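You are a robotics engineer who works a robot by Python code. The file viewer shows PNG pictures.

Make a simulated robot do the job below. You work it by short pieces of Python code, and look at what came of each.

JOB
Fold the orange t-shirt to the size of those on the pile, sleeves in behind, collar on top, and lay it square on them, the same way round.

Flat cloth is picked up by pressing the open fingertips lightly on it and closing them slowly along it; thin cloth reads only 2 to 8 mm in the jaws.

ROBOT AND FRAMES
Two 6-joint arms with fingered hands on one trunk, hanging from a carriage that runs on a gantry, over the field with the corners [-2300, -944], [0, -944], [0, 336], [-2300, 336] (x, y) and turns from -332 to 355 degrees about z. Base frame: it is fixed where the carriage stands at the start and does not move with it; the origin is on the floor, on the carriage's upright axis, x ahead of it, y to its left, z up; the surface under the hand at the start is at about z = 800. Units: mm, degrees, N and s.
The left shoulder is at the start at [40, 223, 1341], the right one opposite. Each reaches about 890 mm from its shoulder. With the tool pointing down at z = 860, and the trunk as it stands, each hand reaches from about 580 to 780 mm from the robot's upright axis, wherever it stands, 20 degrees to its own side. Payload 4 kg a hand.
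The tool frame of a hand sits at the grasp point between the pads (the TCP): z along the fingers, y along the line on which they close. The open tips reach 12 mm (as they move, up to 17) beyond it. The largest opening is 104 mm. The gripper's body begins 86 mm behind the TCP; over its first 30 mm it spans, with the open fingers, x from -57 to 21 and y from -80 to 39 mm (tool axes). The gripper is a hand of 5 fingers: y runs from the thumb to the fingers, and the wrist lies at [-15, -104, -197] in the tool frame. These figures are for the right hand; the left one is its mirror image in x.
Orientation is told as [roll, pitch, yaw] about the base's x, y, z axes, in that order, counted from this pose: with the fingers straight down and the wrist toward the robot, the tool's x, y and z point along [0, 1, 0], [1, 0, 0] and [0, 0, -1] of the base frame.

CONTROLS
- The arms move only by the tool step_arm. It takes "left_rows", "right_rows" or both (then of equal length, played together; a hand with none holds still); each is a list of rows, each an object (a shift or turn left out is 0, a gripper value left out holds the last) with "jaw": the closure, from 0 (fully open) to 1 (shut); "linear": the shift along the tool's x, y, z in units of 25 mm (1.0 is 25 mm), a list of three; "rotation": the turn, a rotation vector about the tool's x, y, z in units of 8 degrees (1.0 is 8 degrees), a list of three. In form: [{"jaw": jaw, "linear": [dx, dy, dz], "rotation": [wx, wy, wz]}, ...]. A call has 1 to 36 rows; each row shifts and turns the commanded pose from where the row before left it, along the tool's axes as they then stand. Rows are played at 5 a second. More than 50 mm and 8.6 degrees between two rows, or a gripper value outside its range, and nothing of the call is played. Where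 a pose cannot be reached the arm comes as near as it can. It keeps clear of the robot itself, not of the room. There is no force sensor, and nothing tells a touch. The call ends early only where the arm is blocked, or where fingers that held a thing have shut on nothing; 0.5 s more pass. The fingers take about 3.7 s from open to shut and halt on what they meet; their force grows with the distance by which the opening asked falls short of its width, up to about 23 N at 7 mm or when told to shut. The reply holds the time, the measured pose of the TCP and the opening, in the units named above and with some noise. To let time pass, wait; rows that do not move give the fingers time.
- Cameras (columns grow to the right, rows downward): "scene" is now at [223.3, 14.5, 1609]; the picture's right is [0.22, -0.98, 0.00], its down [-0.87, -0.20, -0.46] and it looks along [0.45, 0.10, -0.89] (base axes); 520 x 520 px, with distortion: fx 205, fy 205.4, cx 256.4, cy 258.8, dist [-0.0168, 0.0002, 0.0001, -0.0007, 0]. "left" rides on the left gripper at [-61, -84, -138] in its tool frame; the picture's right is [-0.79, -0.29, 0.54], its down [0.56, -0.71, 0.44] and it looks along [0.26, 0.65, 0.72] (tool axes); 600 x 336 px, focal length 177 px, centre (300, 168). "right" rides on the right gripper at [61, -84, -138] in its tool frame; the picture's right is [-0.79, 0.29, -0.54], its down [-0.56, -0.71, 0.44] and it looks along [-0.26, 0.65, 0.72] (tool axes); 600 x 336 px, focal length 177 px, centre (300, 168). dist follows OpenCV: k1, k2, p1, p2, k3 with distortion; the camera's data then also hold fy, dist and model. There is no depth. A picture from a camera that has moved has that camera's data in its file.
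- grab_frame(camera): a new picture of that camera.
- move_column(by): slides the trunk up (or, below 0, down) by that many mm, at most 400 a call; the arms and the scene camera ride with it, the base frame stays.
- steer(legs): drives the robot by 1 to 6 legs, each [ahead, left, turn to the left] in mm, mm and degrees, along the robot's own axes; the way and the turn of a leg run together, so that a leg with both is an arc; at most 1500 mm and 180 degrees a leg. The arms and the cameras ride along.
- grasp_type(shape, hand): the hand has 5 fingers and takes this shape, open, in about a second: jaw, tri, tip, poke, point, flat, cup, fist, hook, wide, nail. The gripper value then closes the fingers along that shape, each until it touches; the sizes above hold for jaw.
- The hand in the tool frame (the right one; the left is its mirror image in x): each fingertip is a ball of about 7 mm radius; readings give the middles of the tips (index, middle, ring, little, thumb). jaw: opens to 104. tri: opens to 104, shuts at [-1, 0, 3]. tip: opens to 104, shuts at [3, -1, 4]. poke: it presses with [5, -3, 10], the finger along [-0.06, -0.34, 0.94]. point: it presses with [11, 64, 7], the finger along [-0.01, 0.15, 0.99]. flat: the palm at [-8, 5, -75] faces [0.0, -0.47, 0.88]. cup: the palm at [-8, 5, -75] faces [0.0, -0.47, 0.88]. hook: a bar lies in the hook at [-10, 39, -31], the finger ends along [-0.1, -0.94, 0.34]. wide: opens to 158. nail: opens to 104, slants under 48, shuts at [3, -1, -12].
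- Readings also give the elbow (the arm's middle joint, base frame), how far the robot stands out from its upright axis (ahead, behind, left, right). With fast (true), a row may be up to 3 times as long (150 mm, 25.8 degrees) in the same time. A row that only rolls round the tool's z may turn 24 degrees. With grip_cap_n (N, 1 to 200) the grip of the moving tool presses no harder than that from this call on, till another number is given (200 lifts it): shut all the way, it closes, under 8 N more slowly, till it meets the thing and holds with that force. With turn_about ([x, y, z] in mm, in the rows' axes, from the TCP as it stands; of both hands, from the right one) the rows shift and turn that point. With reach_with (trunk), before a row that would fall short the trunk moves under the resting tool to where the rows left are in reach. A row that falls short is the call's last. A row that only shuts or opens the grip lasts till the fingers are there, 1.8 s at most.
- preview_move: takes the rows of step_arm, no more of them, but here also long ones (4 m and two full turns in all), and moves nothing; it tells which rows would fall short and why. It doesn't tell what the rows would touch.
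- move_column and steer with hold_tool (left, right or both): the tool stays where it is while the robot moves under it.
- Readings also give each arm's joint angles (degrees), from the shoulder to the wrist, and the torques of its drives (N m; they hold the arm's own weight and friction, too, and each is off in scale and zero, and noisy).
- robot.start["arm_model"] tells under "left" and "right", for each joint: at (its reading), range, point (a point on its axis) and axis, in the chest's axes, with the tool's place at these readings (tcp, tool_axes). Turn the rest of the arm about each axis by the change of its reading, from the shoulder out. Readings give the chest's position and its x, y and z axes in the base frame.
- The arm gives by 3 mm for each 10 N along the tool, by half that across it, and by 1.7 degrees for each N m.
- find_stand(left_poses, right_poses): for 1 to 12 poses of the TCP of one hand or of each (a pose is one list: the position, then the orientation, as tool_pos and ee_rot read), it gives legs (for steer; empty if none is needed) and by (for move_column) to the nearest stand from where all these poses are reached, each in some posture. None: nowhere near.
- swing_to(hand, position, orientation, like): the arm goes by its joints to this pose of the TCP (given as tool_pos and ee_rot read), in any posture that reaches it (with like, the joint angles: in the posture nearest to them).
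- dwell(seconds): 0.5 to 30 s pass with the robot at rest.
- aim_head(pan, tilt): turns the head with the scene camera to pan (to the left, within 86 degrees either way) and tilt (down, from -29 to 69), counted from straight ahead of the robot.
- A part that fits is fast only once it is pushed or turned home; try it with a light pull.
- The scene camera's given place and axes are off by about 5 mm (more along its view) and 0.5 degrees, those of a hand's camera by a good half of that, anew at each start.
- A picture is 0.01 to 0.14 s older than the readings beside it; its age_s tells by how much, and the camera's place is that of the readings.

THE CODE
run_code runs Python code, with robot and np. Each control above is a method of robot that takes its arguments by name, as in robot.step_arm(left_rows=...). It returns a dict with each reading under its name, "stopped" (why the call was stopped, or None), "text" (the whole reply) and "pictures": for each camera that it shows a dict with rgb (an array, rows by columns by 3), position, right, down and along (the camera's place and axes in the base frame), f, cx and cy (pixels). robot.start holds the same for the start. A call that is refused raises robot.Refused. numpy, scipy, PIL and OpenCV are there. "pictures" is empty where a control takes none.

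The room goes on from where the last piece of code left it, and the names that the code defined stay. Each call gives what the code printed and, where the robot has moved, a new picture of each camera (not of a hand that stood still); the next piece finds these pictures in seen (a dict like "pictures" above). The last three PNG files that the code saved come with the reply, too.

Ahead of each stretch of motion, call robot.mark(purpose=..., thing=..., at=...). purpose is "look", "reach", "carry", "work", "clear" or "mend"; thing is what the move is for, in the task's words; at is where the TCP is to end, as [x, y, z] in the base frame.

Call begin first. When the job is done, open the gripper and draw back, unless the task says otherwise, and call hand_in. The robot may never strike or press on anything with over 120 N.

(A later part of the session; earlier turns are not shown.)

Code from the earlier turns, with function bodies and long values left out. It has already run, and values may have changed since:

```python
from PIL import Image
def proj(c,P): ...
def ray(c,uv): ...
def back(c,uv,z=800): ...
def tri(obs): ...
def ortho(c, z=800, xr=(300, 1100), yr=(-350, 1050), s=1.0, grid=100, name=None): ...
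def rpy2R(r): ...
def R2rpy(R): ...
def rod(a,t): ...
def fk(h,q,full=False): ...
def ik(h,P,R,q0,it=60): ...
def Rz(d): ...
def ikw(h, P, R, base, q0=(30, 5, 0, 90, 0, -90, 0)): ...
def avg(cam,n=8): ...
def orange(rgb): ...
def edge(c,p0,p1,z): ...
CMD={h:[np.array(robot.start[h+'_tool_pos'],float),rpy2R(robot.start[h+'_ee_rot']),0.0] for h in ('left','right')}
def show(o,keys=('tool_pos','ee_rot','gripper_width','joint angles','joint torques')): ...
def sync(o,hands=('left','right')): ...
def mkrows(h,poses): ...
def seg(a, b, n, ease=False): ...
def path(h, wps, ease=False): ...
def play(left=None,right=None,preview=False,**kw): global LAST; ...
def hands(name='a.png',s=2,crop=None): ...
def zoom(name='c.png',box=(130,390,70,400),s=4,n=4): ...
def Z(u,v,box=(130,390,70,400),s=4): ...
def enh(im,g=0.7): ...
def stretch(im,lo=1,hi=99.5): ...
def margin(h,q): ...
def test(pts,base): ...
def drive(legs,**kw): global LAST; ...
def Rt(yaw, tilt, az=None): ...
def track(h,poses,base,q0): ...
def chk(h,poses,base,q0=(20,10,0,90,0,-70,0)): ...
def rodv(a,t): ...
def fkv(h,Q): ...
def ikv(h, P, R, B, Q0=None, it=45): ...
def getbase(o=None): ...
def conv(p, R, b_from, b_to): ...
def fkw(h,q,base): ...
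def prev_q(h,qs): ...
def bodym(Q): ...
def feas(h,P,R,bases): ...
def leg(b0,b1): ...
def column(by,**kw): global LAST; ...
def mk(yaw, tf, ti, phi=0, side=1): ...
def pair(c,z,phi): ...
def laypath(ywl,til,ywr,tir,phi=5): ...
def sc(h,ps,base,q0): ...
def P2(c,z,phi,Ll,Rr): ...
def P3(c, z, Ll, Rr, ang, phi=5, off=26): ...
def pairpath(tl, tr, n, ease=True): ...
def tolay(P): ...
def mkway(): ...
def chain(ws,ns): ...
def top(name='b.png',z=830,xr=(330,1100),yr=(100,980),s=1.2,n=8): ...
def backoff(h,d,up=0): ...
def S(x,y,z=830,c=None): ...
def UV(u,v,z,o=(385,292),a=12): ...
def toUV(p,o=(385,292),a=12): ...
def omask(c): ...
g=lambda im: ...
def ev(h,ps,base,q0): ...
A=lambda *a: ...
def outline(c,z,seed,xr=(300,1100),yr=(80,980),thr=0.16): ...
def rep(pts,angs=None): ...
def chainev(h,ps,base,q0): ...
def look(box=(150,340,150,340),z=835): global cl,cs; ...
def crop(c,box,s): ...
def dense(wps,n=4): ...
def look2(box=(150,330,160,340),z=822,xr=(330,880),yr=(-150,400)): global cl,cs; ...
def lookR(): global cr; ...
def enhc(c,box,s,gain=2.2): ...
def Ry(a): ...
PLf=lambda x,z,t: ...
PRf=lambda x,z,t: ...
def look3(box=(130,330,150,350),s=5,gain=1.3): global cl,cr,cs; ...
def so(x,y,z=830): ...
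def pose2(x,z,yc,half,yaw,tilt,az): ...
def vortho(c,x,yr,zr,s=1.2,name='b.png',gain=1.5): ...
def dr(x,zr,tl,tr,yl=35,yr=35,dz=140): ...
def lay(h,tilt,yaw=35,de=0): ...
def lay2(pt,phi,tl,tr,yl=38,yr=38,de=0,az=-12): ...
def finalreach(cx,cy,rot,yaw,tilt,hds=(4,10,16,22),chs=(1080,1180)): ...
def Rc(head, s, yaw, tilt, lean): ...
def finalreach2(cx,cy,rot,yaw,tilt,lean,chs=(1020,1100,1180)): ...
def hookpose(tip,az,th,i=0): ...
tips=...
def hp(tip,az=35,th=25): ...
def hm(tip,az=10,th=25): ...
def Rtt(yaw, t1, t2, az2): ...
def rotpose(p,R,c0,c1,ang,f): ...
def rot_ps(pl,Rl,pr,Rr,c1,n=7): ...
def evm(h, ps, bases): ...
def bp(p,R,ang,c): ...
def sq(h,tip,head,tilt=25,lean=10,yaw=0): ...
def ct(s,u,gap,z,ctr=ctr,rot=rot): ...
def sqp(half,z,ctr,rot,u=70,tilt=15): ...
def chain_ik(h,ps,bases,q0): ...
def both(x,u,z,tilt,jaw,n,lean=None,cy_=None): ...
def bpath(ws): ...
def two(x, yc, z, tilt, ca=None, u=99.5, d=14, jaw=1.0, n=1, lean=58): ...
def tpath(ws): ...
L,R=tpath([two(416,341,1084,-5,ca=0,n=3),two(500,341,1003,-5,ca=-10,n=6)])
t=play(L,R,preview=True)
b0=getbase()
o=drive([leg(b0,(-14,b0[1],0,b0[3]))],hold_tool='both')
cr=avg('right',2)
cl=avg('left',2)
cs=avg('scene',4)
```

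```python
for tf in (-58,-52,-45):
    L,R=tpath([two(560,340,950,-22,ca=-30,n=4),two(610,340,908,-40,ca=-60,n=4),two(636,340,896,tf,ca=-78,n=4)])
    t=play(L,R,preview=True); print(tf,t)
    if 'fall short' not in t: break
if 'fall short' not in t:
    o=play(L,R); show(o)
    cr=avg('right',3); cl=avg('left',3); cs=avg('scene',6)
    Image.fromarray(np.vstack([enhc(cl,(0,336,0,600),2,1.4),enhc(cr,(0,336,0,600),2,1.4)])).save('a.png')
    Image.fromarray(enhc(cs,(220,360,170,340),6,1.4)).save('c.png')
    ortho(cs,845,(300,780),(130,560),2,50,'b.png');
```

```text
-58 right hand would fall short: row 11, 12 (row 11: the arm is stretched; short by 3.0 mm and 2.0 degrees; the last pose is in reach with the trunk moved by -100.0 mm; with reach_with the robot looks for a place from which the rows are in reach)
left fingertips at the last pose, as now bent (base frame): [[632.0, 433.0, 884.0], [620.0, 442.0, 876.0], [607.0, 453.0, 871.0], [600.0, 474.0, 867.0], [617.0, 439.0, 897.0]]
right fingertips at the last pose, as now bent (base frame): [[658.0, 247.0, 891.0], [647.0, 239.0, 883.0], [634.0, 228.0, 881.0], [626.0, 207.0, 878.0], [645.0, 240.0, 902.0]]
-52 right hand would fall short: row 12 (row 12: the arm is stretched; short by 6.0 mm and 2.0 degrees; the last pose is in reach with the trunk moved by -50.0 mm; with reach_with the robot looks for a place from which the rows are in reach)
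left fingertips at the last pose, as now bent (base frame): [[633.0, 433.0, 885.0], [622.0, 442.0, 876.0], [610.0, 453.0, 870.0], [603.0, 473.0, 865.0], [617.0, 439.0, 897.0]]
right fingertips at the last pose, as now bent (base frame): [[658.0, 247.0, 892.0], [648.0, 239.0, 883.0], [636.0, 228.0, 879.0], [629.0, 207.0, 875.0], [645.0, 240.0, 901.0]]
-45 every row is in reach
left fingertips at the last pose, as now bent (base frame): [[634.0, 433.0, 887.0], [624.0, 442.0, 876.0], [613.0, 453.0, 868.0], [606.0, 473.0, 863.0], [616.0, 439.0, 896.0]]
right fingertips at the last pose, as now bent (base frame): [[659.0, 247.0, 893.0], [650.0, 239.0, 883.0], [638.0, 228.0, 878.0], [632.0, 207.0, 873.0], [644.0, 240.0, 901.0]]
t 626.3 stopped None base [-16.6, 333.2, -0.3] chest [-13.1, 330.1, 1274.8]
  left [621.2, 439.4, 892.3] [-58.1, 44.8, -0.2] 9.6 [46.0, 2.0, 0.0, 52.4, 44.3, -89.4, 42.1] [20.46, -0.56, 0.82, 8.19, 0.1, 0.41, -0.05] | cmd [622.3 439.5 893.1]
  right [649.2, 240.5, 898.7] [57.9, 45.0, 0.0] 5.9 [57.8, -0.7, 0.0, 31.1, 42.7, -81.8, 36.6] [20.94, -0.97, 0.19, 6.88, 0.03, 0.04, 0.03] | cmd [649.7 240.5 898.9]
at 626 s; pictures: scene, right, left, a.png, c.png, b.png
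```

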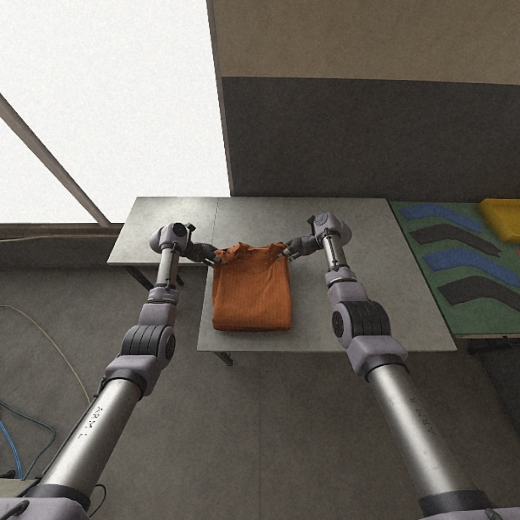

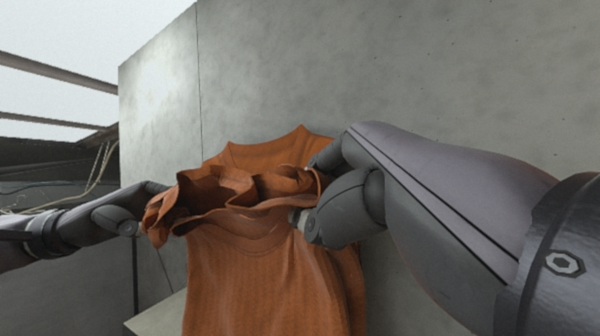

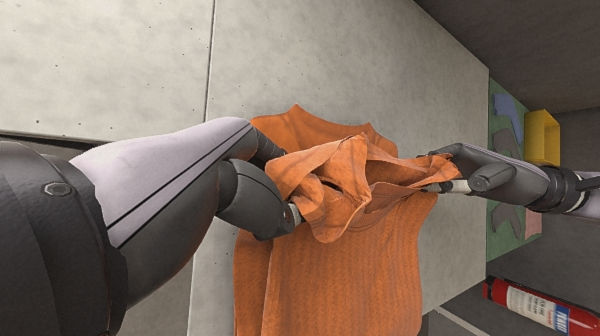

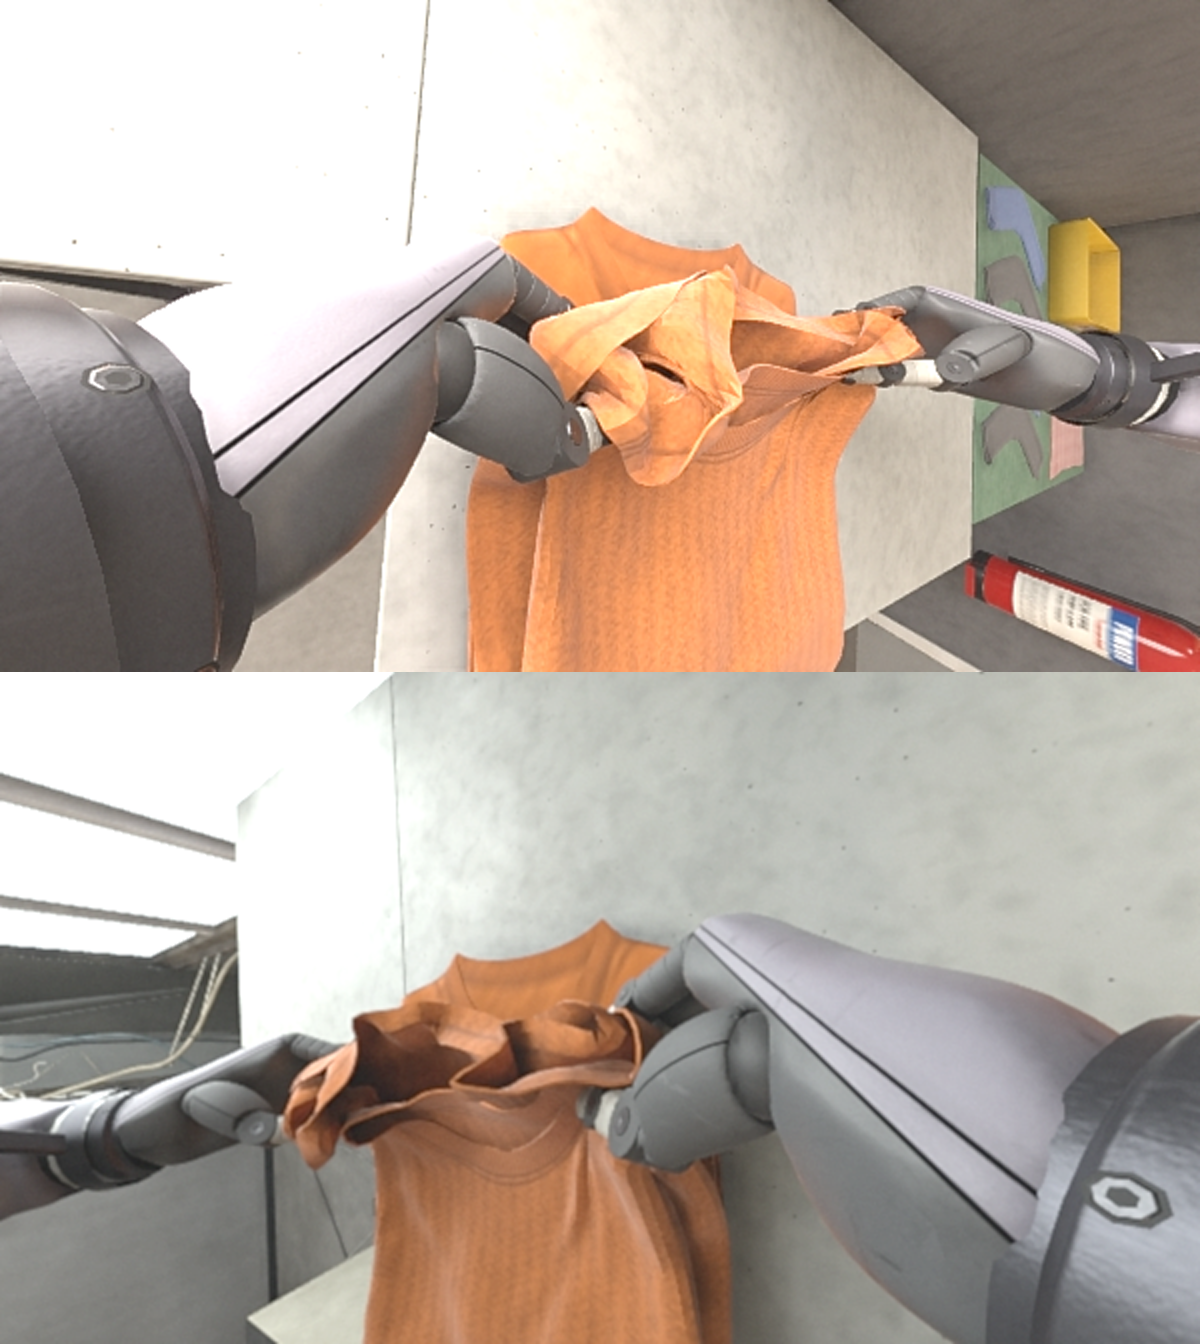

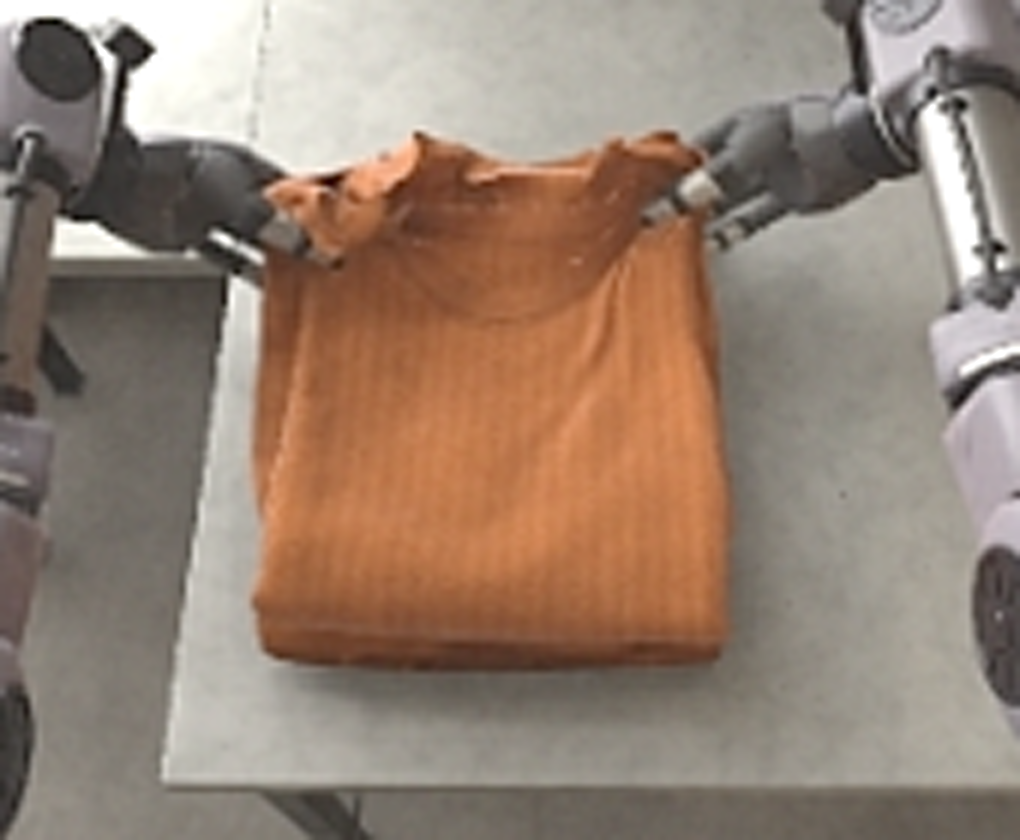

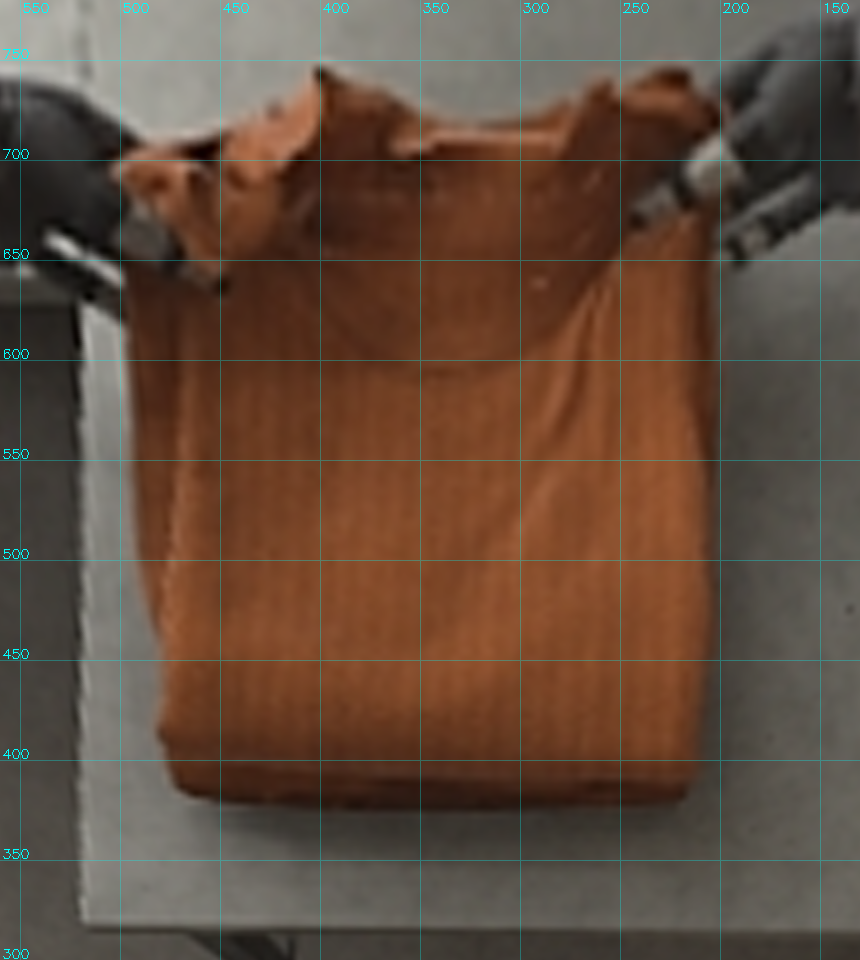

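```python
robot.mark(purpose="clear",thing="orange t-shirt: let go of the collar end",at=[630,340,925])
pl=CMD['left'][0].copy(); pr=CMD['right'][0].copy()
L=path('left',[(pl+A(0,0,2),None,0.68,6),(pl+A(6,70,4),None,0.68,5),(pl+A(0,95,45),Rc(0,1,0,-30,52),0.68,3)])
R=path('right',[(pr+A(-2,0,0),None,0.68,6),(pr+A(-2,-62,2),None,0.68,5),(pr+A(-20,-92,42),Rc(0,-1,0,-30,52),0.68,3)])
t=play(L,R,preview=True); print(t)
if 'fall short' not in t:
    o=play(L,R); show(o)
    cr=avg('right',6); cl=avg('left',6); cs=avg('scene',10)
    Image.fromarray(np.vstack([enhc(cl,(0,336,0,600),2,1.2),enhc(cr,(0,336,0,600),2,1.2)])).save('a.png')
    Image.fromarray(enhc(cs,(220,360,170,340),6,1.4)).save('c.png')
    ortho(cs,845,(300,780),(130,560),2,50,'b.png');
```

```text
every row is in reach
left fingertips at the last pose, as now bent (base frame): [[634.0, 528.0, 935.0], [628.0, 538.0, 922.0], [620.0, 550.0, 913.0], [615.0, 572.0, 909.0], [614.0, 535.0, 939.0]]
right fingertips at the last pose, as now bent (base frame): [[640.0, 155.0, 938.0], [635.0, 145.0, 926.0], [625.0, 133.0, 919.0], [621.0, 112.0, 914.0], [624.0, 148.0, 942.0]]
t 630.9 stopped None base [-16.6, 333.2, -0.3] chest [-12.7, 330.1, 1274.8]
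  left [621.3, 534.5, 938.1] [-51.8, 29.8, 0.1] 32.0 [41.8, 11.9, 0.0, 68.1, 49.8, -92.2, 34.0] [20.35, 2.7, 0.5, 7.57, 0.22, 0.72, -0.16] | cmd [622.3 534.5 938.1]
  right [629.5, 148.4, 941.1] [51.7, 29.7, -0.2] 32.7 [43.7, 8.2, 0.0, 66.1, 46.3, -91.5, 34.1] [19.2, 2.5, 0.23, 6.77, 0.07, 0.43, -0.07] | cmd [629.7 148.5 940.9]
at 631 s; pictures: scene, right, left, a.png, c.png, b.png
```

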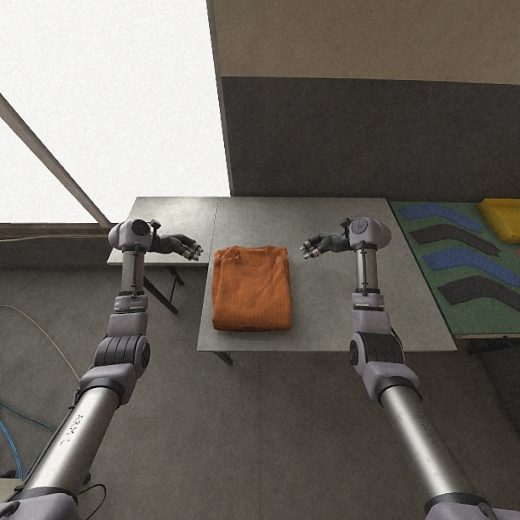

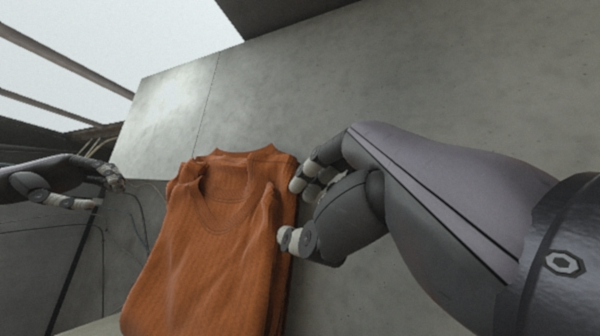

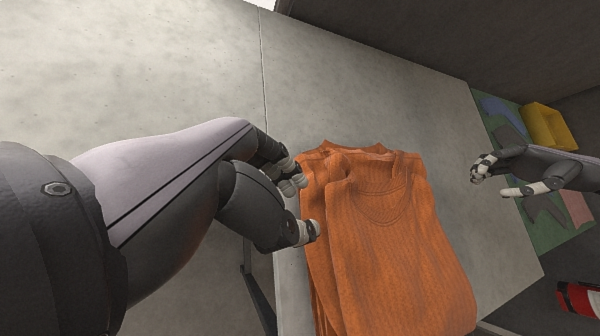

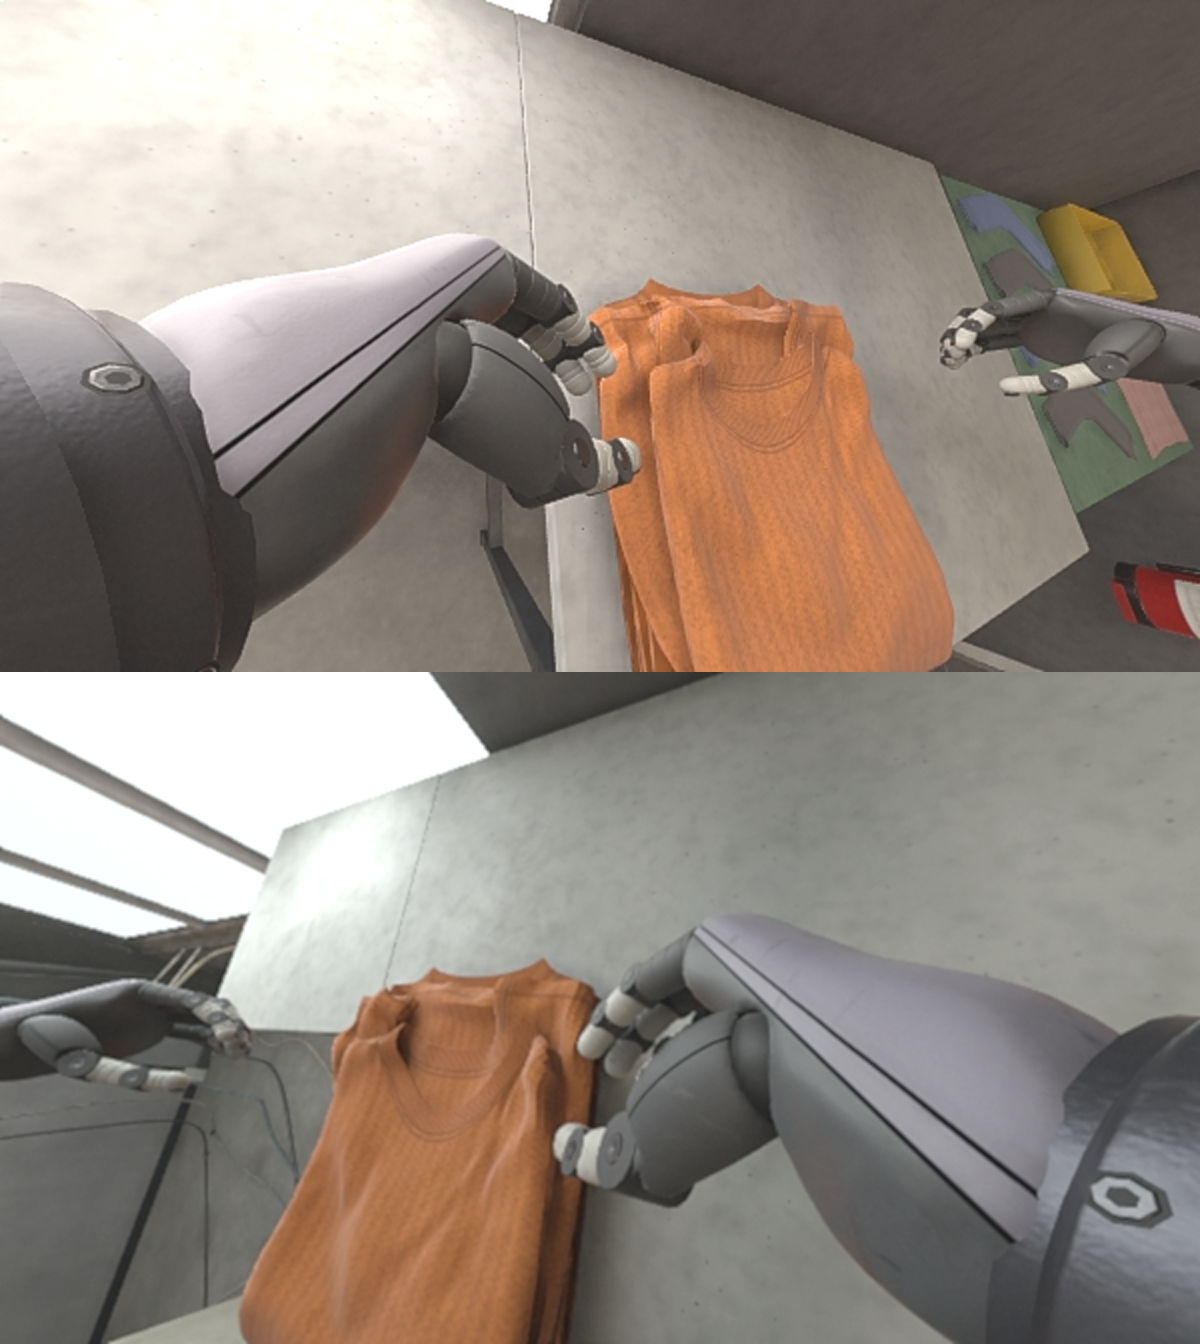

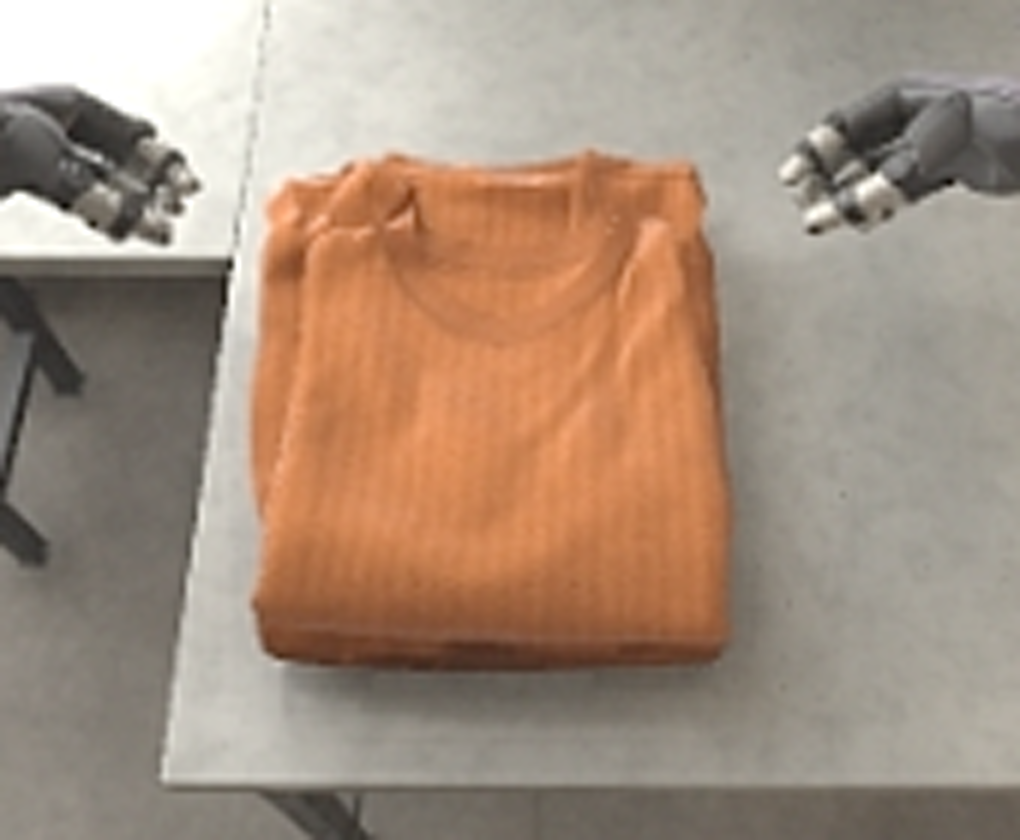

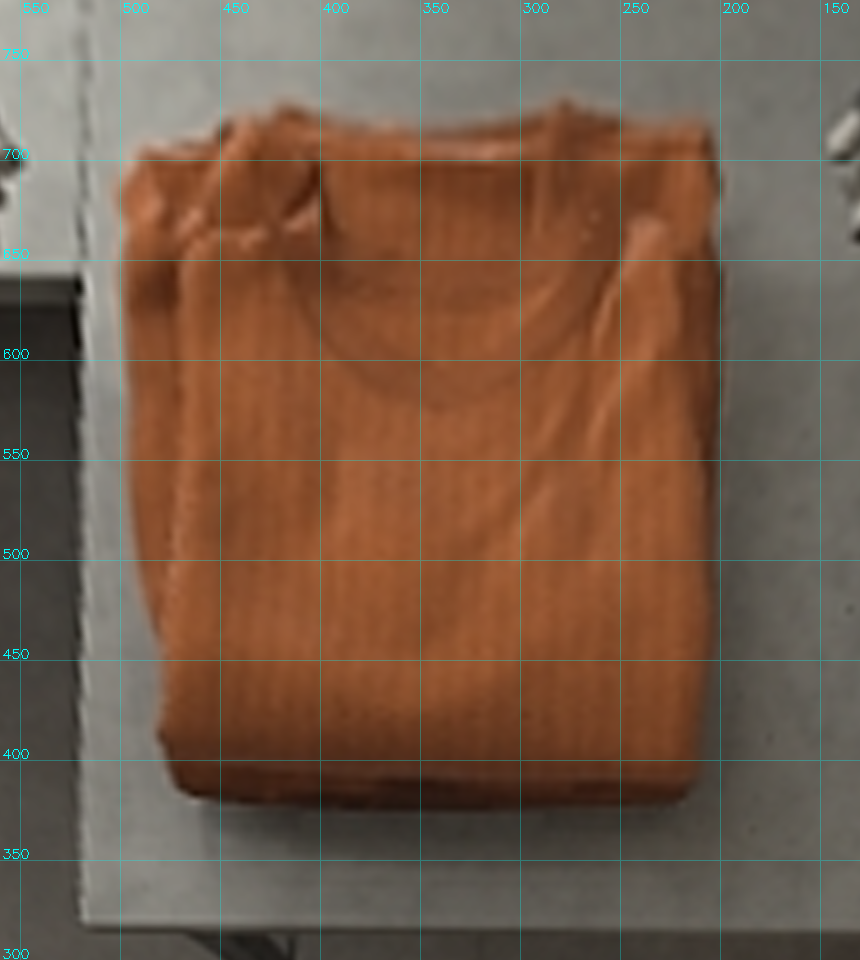

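```python
cr=avg('right',14); cl=avg('left',14); cs=avg('scene',14)
Image.fromarray(enhc(cl,(130,250,280,450),8,1.1)).save('a.png')
Image.fromarray(enhc(cr,(130,250,150,320),8,1.3)).save('b.png')
Image.fromarray(np.hstack([ortho(c,860,(360,760),(170,520),1.8,50) for c in (cl,cs,cr)])).save('c.png')
print(cl['position'],cr['position'],cs['position'])
```

```text
[ 614.8  604.8 1095.3] [ 622.3   78.2 1098.1] [ 218.1  328.8 1548.8]
at 631 s; pictures: a.png, b.png, c.png
```

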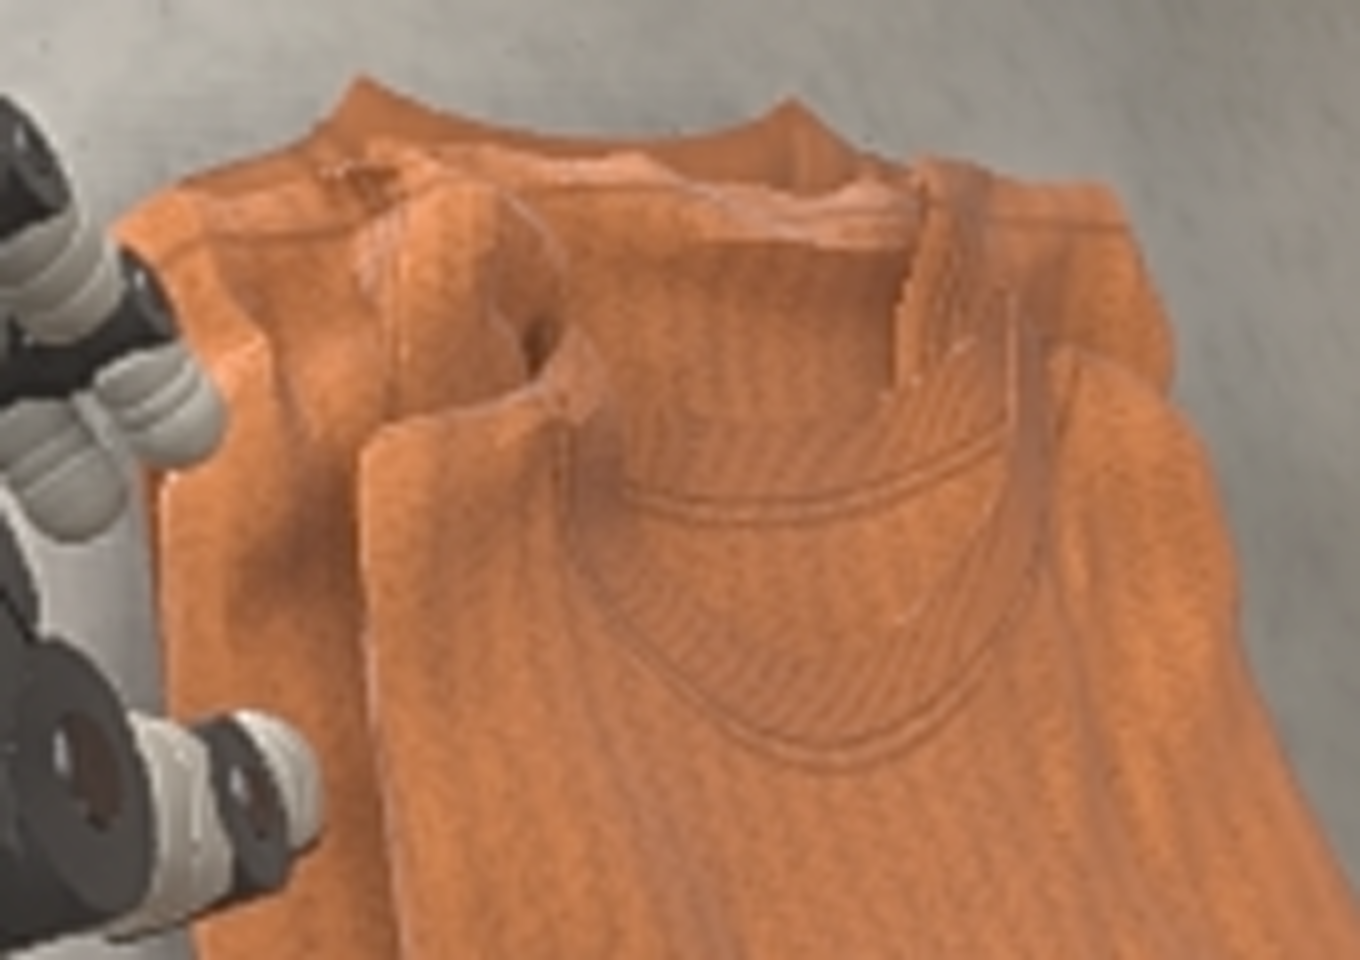

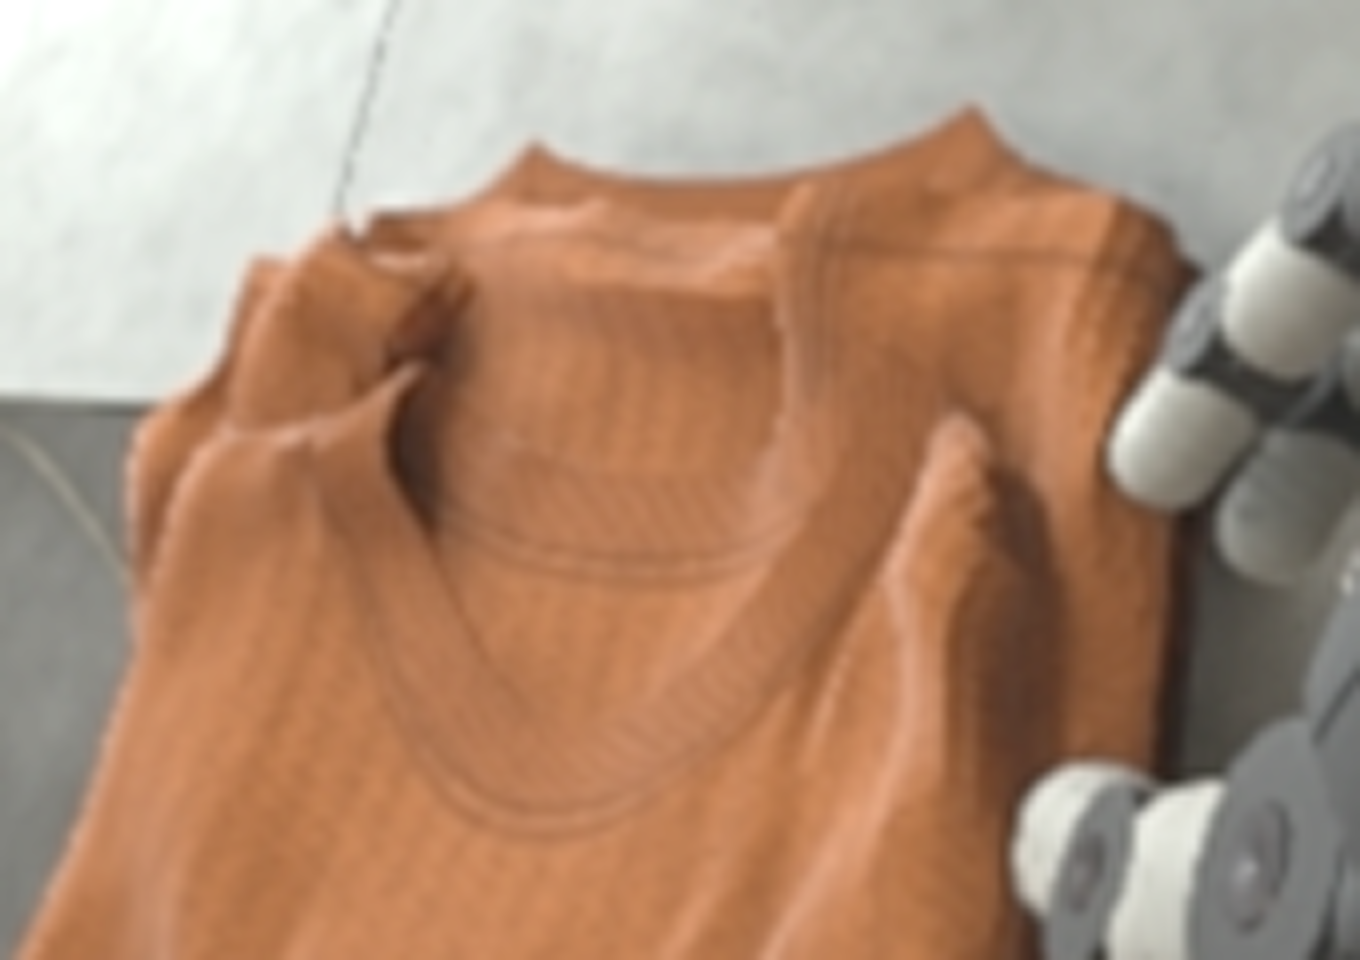

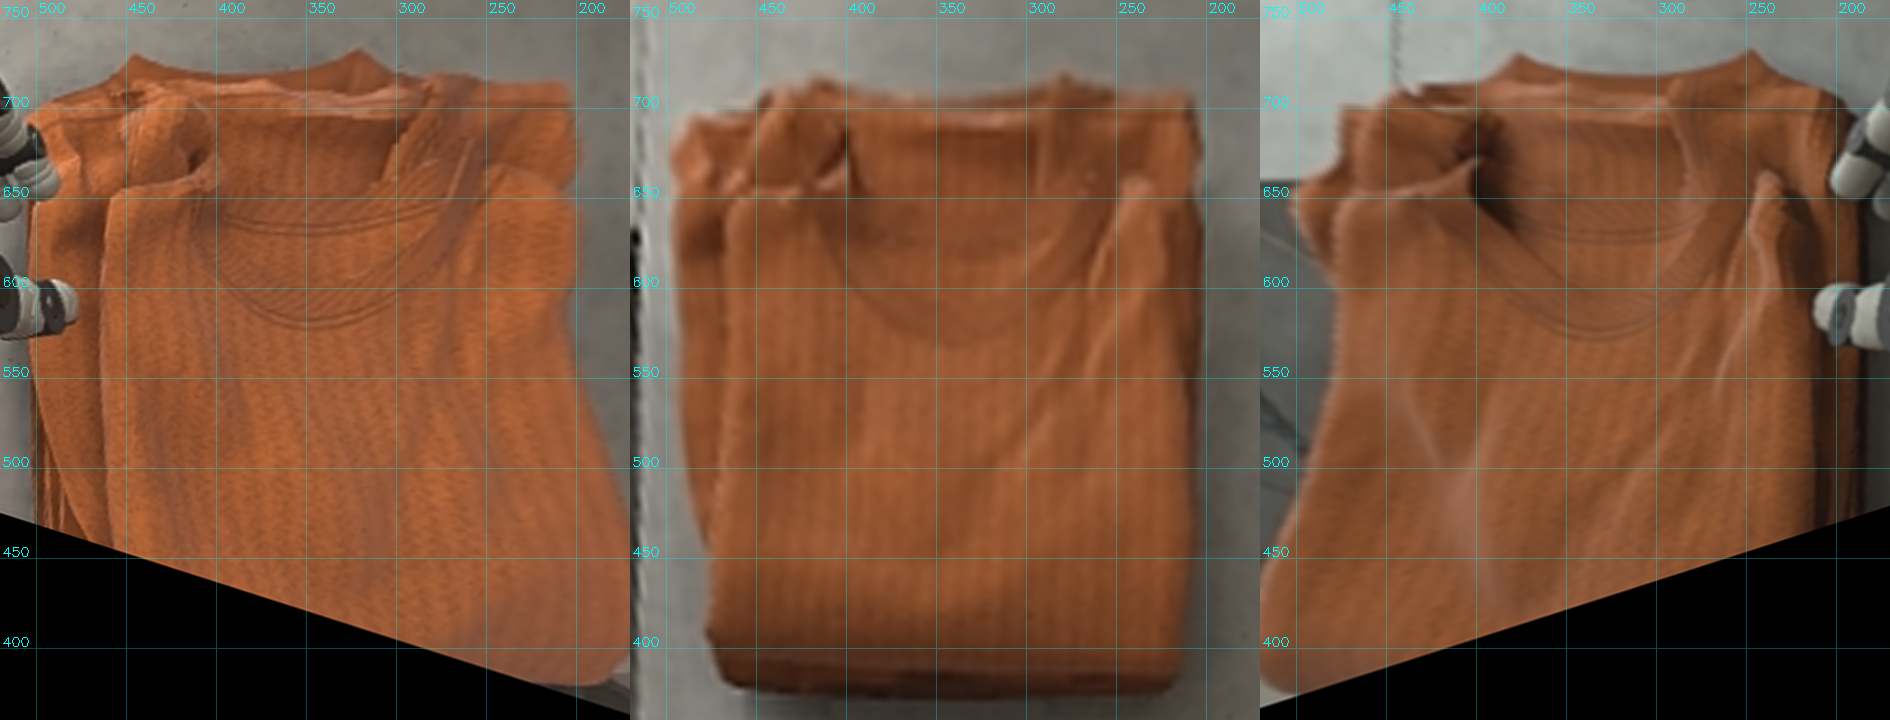

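```python
b=getbase()
for cz in (1275,1220,1160):
  for yw,t2 in ((80,15),(80,25),(65,15),(65,25)):
    s=''
    for h,sg,y0,y1 in (('left',1,452,468),('right',-1,236,232)):
        R_=Rtt(-sg*yw,8,t2,0)
        ps=[(A(634,y0,900),R_),(A(634,y0,859),R_),(A(690,y1,885),R_),(A(742,y1,865),R_),(A(742,y1,910),R_)]
        m,Q,E=chain_ik(h,ps,[(b[0],b[1],b[2],cz)]*5,[45,-5,0,60,20,-80,-50]); s+=f' {h} {np.round(m)} el {round(Q[3,3])}'
    print(cz,yw,t2,s)
for uv,c in (((365/8+280,450/8+130),cl),((200/8+150,460/8+130),cr)): pass
print('L shoulder corner',tri([(cl,(372/8+280,440/8+130)),(cr,(215/8+150,440/8+130))]))
print('R shoulder corner',tri([(cl,(1075/8+280,350/8+130)),(cr,(960/8+150,412/8+130))]))
print('scoop',tri([(cl,(835/8+280,768/8+130)),(cr,(555/8+150,832/8+130))]))
print('L peak',tri([(cl,(572/8+280,325/8+130)),(cr,(420/8+150,365/8+130))]))
print('R hem corner',tri([(cl,(1110/8+280,188/8+130)),(cr,(1125/8+150,200/8+130))]))
print('pile peak',tri([(cl,(362/8+280,75/8+130)),(cr,(535/8+150,143/8+130))]))
```

```text
1275 80 15  left [ 17.  16.  23. -37. -25.] el 16 right [ 12.  13.  18. -38. -26.] el 14
1275 80 25  left [ 14.  14.  20. -13.  24.] el 30 right [ 10.  10.  15. -14.  20.] el 28
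1275 65 15  left [13. 13. 19. -9. 23.] el 28 right [  9.   9.  14. -10.  19.] el 30
1275 65 25  left [11. 11. 17. 22. 21.] el 39 right [ 6.  6. 12. 18. 17.] el 37
1220 80 15  left [ 17.  17.  23. -21. -11.] el 26 right [ 13.  13.  18. -22. -12.] el 25
1220 80 25  left [15. 15. 21. 24. 24.] el 32 right [11. 10. 15. 19. 19.] el 30
1220 65 15  left [14. 13. 19. 23. 23.] el 37 right [ 9.  9. 14. 18. 18.] el 35
1220 65 25  left [11. 11. 18. 21. 21.] el 53 right [ 6.  6. 12. 17. 16.] el 51
1160 80 15  left [15. 18. 23. -8. 17.] el 27 right [14. 13. 18. -9. -1.] el 25
1160 80 25  left [16. 16. 21. 24. 24.] el 46 right [11. 11. 16. 19. 19.] el 45
1160 65 15  left [15. 14. 20. 23. 23.] el 48 right [10.  9. 15. 18. 18.] el 47
1160 65 25  left [13. 12. 18. 21. 22.] el 61 right [ 7.  7. 12. 16. 17.] el 60
L shoulder corner (array([650.2, 458.3, 865.2]), [array([0.1, 0.5]), array([ 0. , -0.3])])
R shoulder corner (array([666.1, 237.9, 859.3]), [array([0. , 0.4]), array([ 0. , -0.6])])
scoop (array([572.4, 335.9, 845. ]), [array([0.5, 1.4]), array([ 0.5, -1.4])])
L peak (array([673.6, 399.3, 858. ]), [array([0.1, 0.8]), array([ 0. , -0.7])])
R hem corner (array([710.8, 206.5, 860. ]), [array([-0.1,  0.7]), array([-0.1, -1. ])])
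pile peak (array([746.3, 419.9, 823.9]), [array([-0. ,  0.4]), array([-0. , -0.3])])
at 631 s; pictures: none, as the robot has not moved
```

```python
robot.mark(purpose="reach",thing="orange t-shirt: pinch both shoulders",at=[635,345,858])
PRL=Rtt(-68,8,18,0); PRR=Rtt(68,8,18,0)
L=path('left',[((630,452,975),PRL,0.62,11)])
R=path('right',[((643,238,975),PRR,0.68,11)])
t=play(L,R,preview=True); print(t)
if 'fall short' not in t:
    o=play(L,R); show(o)
    o=column(-78); show(o)
    for h in ('left','right'): print(h,np.round(tips(o,h),1).tolist())
    cr=avg('right',6); cl=avg('left',6)
    Image.fromarray(np.vstack([enhc(cl,(0,336,0,600),2,1.2),enhc(cr,(0,336,0,600),2,1.2)])).save('a.png')
    Image.fromarray(np.hstack([ortho(c,856,(360,760),(170,520),2,50) for c in (cl,cr)])).save('c.png')
```

```text
every row is in reach
left fingertips at the last pose, as now bent (base frame): [[631.0, 426.0, 974.0], [647.0, 433.0, 980.0], [661.0, 440.0, 988.0], [675.0, 449.0, 1005.0], [623.0, 474.0, 966.0]]
right fingertips at the last pose, as now bent (base frame): [[645.0, 263.0, 975.0], [660.0, 256.0, 980.0], [675.0, 249.0, 989.0], [689.0, 241.0, 1006.0], [637.0, 216.0, 966.0]]
Traceback (most recent call last):
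  File "code269", line 7, in <module>
    o=play(L,R); show(o)
  File "code7", line 39, in play
    o=robot.step_arm(**a,**kw); LAST=o
Refused: row 1 steps farther than a row can; nothing moved
at 631 s; pictures: scene
```

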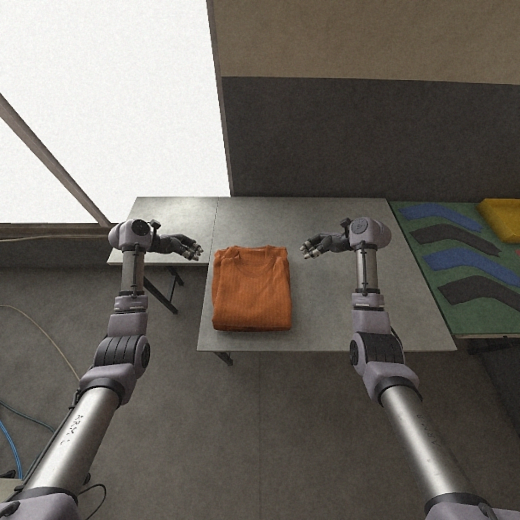

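```python
L=path('left',[((630,452,975),PRL,0.62,14)])
R=path('right',[((643,238,975),PRR,0.68,14)])
t=play(L,R,preview=True); print(t)
if 'fall short' not in t:
    o=play(L,R); show(o)
    o=column(-78); show(o)
    for h in ('left','right'): print(h,np.round(tips(o,h),1).tolist())
    cr=avg('right',6); cl=avg('left',6)
    Image.fromarray(np.vstack([enhc(cl,(0,336,0,600),2,1.2),enhc(cr,(0,336,0,600),2,1.2)])).save('a.png')
    Image.fromarray(np.hstack([ortho(c,856,(360,760),(170,520),2,50) for c in (cl,cr)])).save('c.png')
```

```text
every row is in reach
left fingertips at the last pose, as now bent (base frame): [[631.0, 426.0, 974.0], [647.0, 433.0, 979.0], [661.0, 440.0, 988.0], [675.0, 448.0, 1005.0], [623.0, 474.0, 965.0]]
right fingertips at the last pose, as now bent (base frame): [[645.0, 263.0, 975.0], [660.0, 256.0, 980.0], [675.0, 249.0, 989.0], [689.0, 241.0, 1007.0], [636.0, 216.0, 967.0]]
t 634.2 stopped None base [-16.6, 333.2, -0.3] chest [-12.6, 329.9, 1274.9]
  left [630.0, 451.8, 974.4] [17.5, -14.2, -71.4] 38.0 [34.7, -3.0, 0.0, 91.7, 37.7, -88.1, -61.8] [18.18, -1.89, 0.74, 7.39, 0.19, 0.94, -0.03] | cmd [630. 452. 975.]
  right [643.2, 238.0, 975.5] [-17.6, -14.2, 71.5] 32.7 [37.3, -8.1, 0.0, 86.7, 33.0, -86.3, -63.4] [17.68, -2.15, 0.26, 6.17, 0.16, 0.57, 0.11] | cmd [643. 238. 975.]
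t 635.7 stopped None base [-16.6, 333.2, -0.3] chest [-12.4, 330.0, 1197.5]
  left [630.4, 452.2, 897.4] [17.4, -14.2, -71.4] 38.0 [34.7, -2.9, 0.0, 91.7, 37.7, -88.2, -61.7] [17.53, -2.41, 0.65, 7.08, 0.17, 1.05, -0.06] | cmd [630.4 452.2 897.4]
  right [643.7, 238.0, 898.1] [-17.5, -14.2, 71.4] 32.7 [37.4, -8.0, 0.0, 86.6, 33.1, -86.2, -63.3] [16.8, -2.41, 0.25, 6.21, 0.12, 0.72, 0.01] | cmd [643.7 238.  898.1]
left [[633.1, 423.5, 897.8], [649.0, 430.4, 903.1], [662.9, 438.2, 912.9], [677.0, 447.4, 929.5], [623.0, 476.8, 888.9]]
right [[645.8, 263.8, 898.3], [661.1, 255.9, 903.1], [675.7, 249.0, 912.3], [689.7, 241.7, 929.4], [637.4, 215.3, 889.5]]
at 636 s; pictures: scene, right, left, a.png, c.png
```

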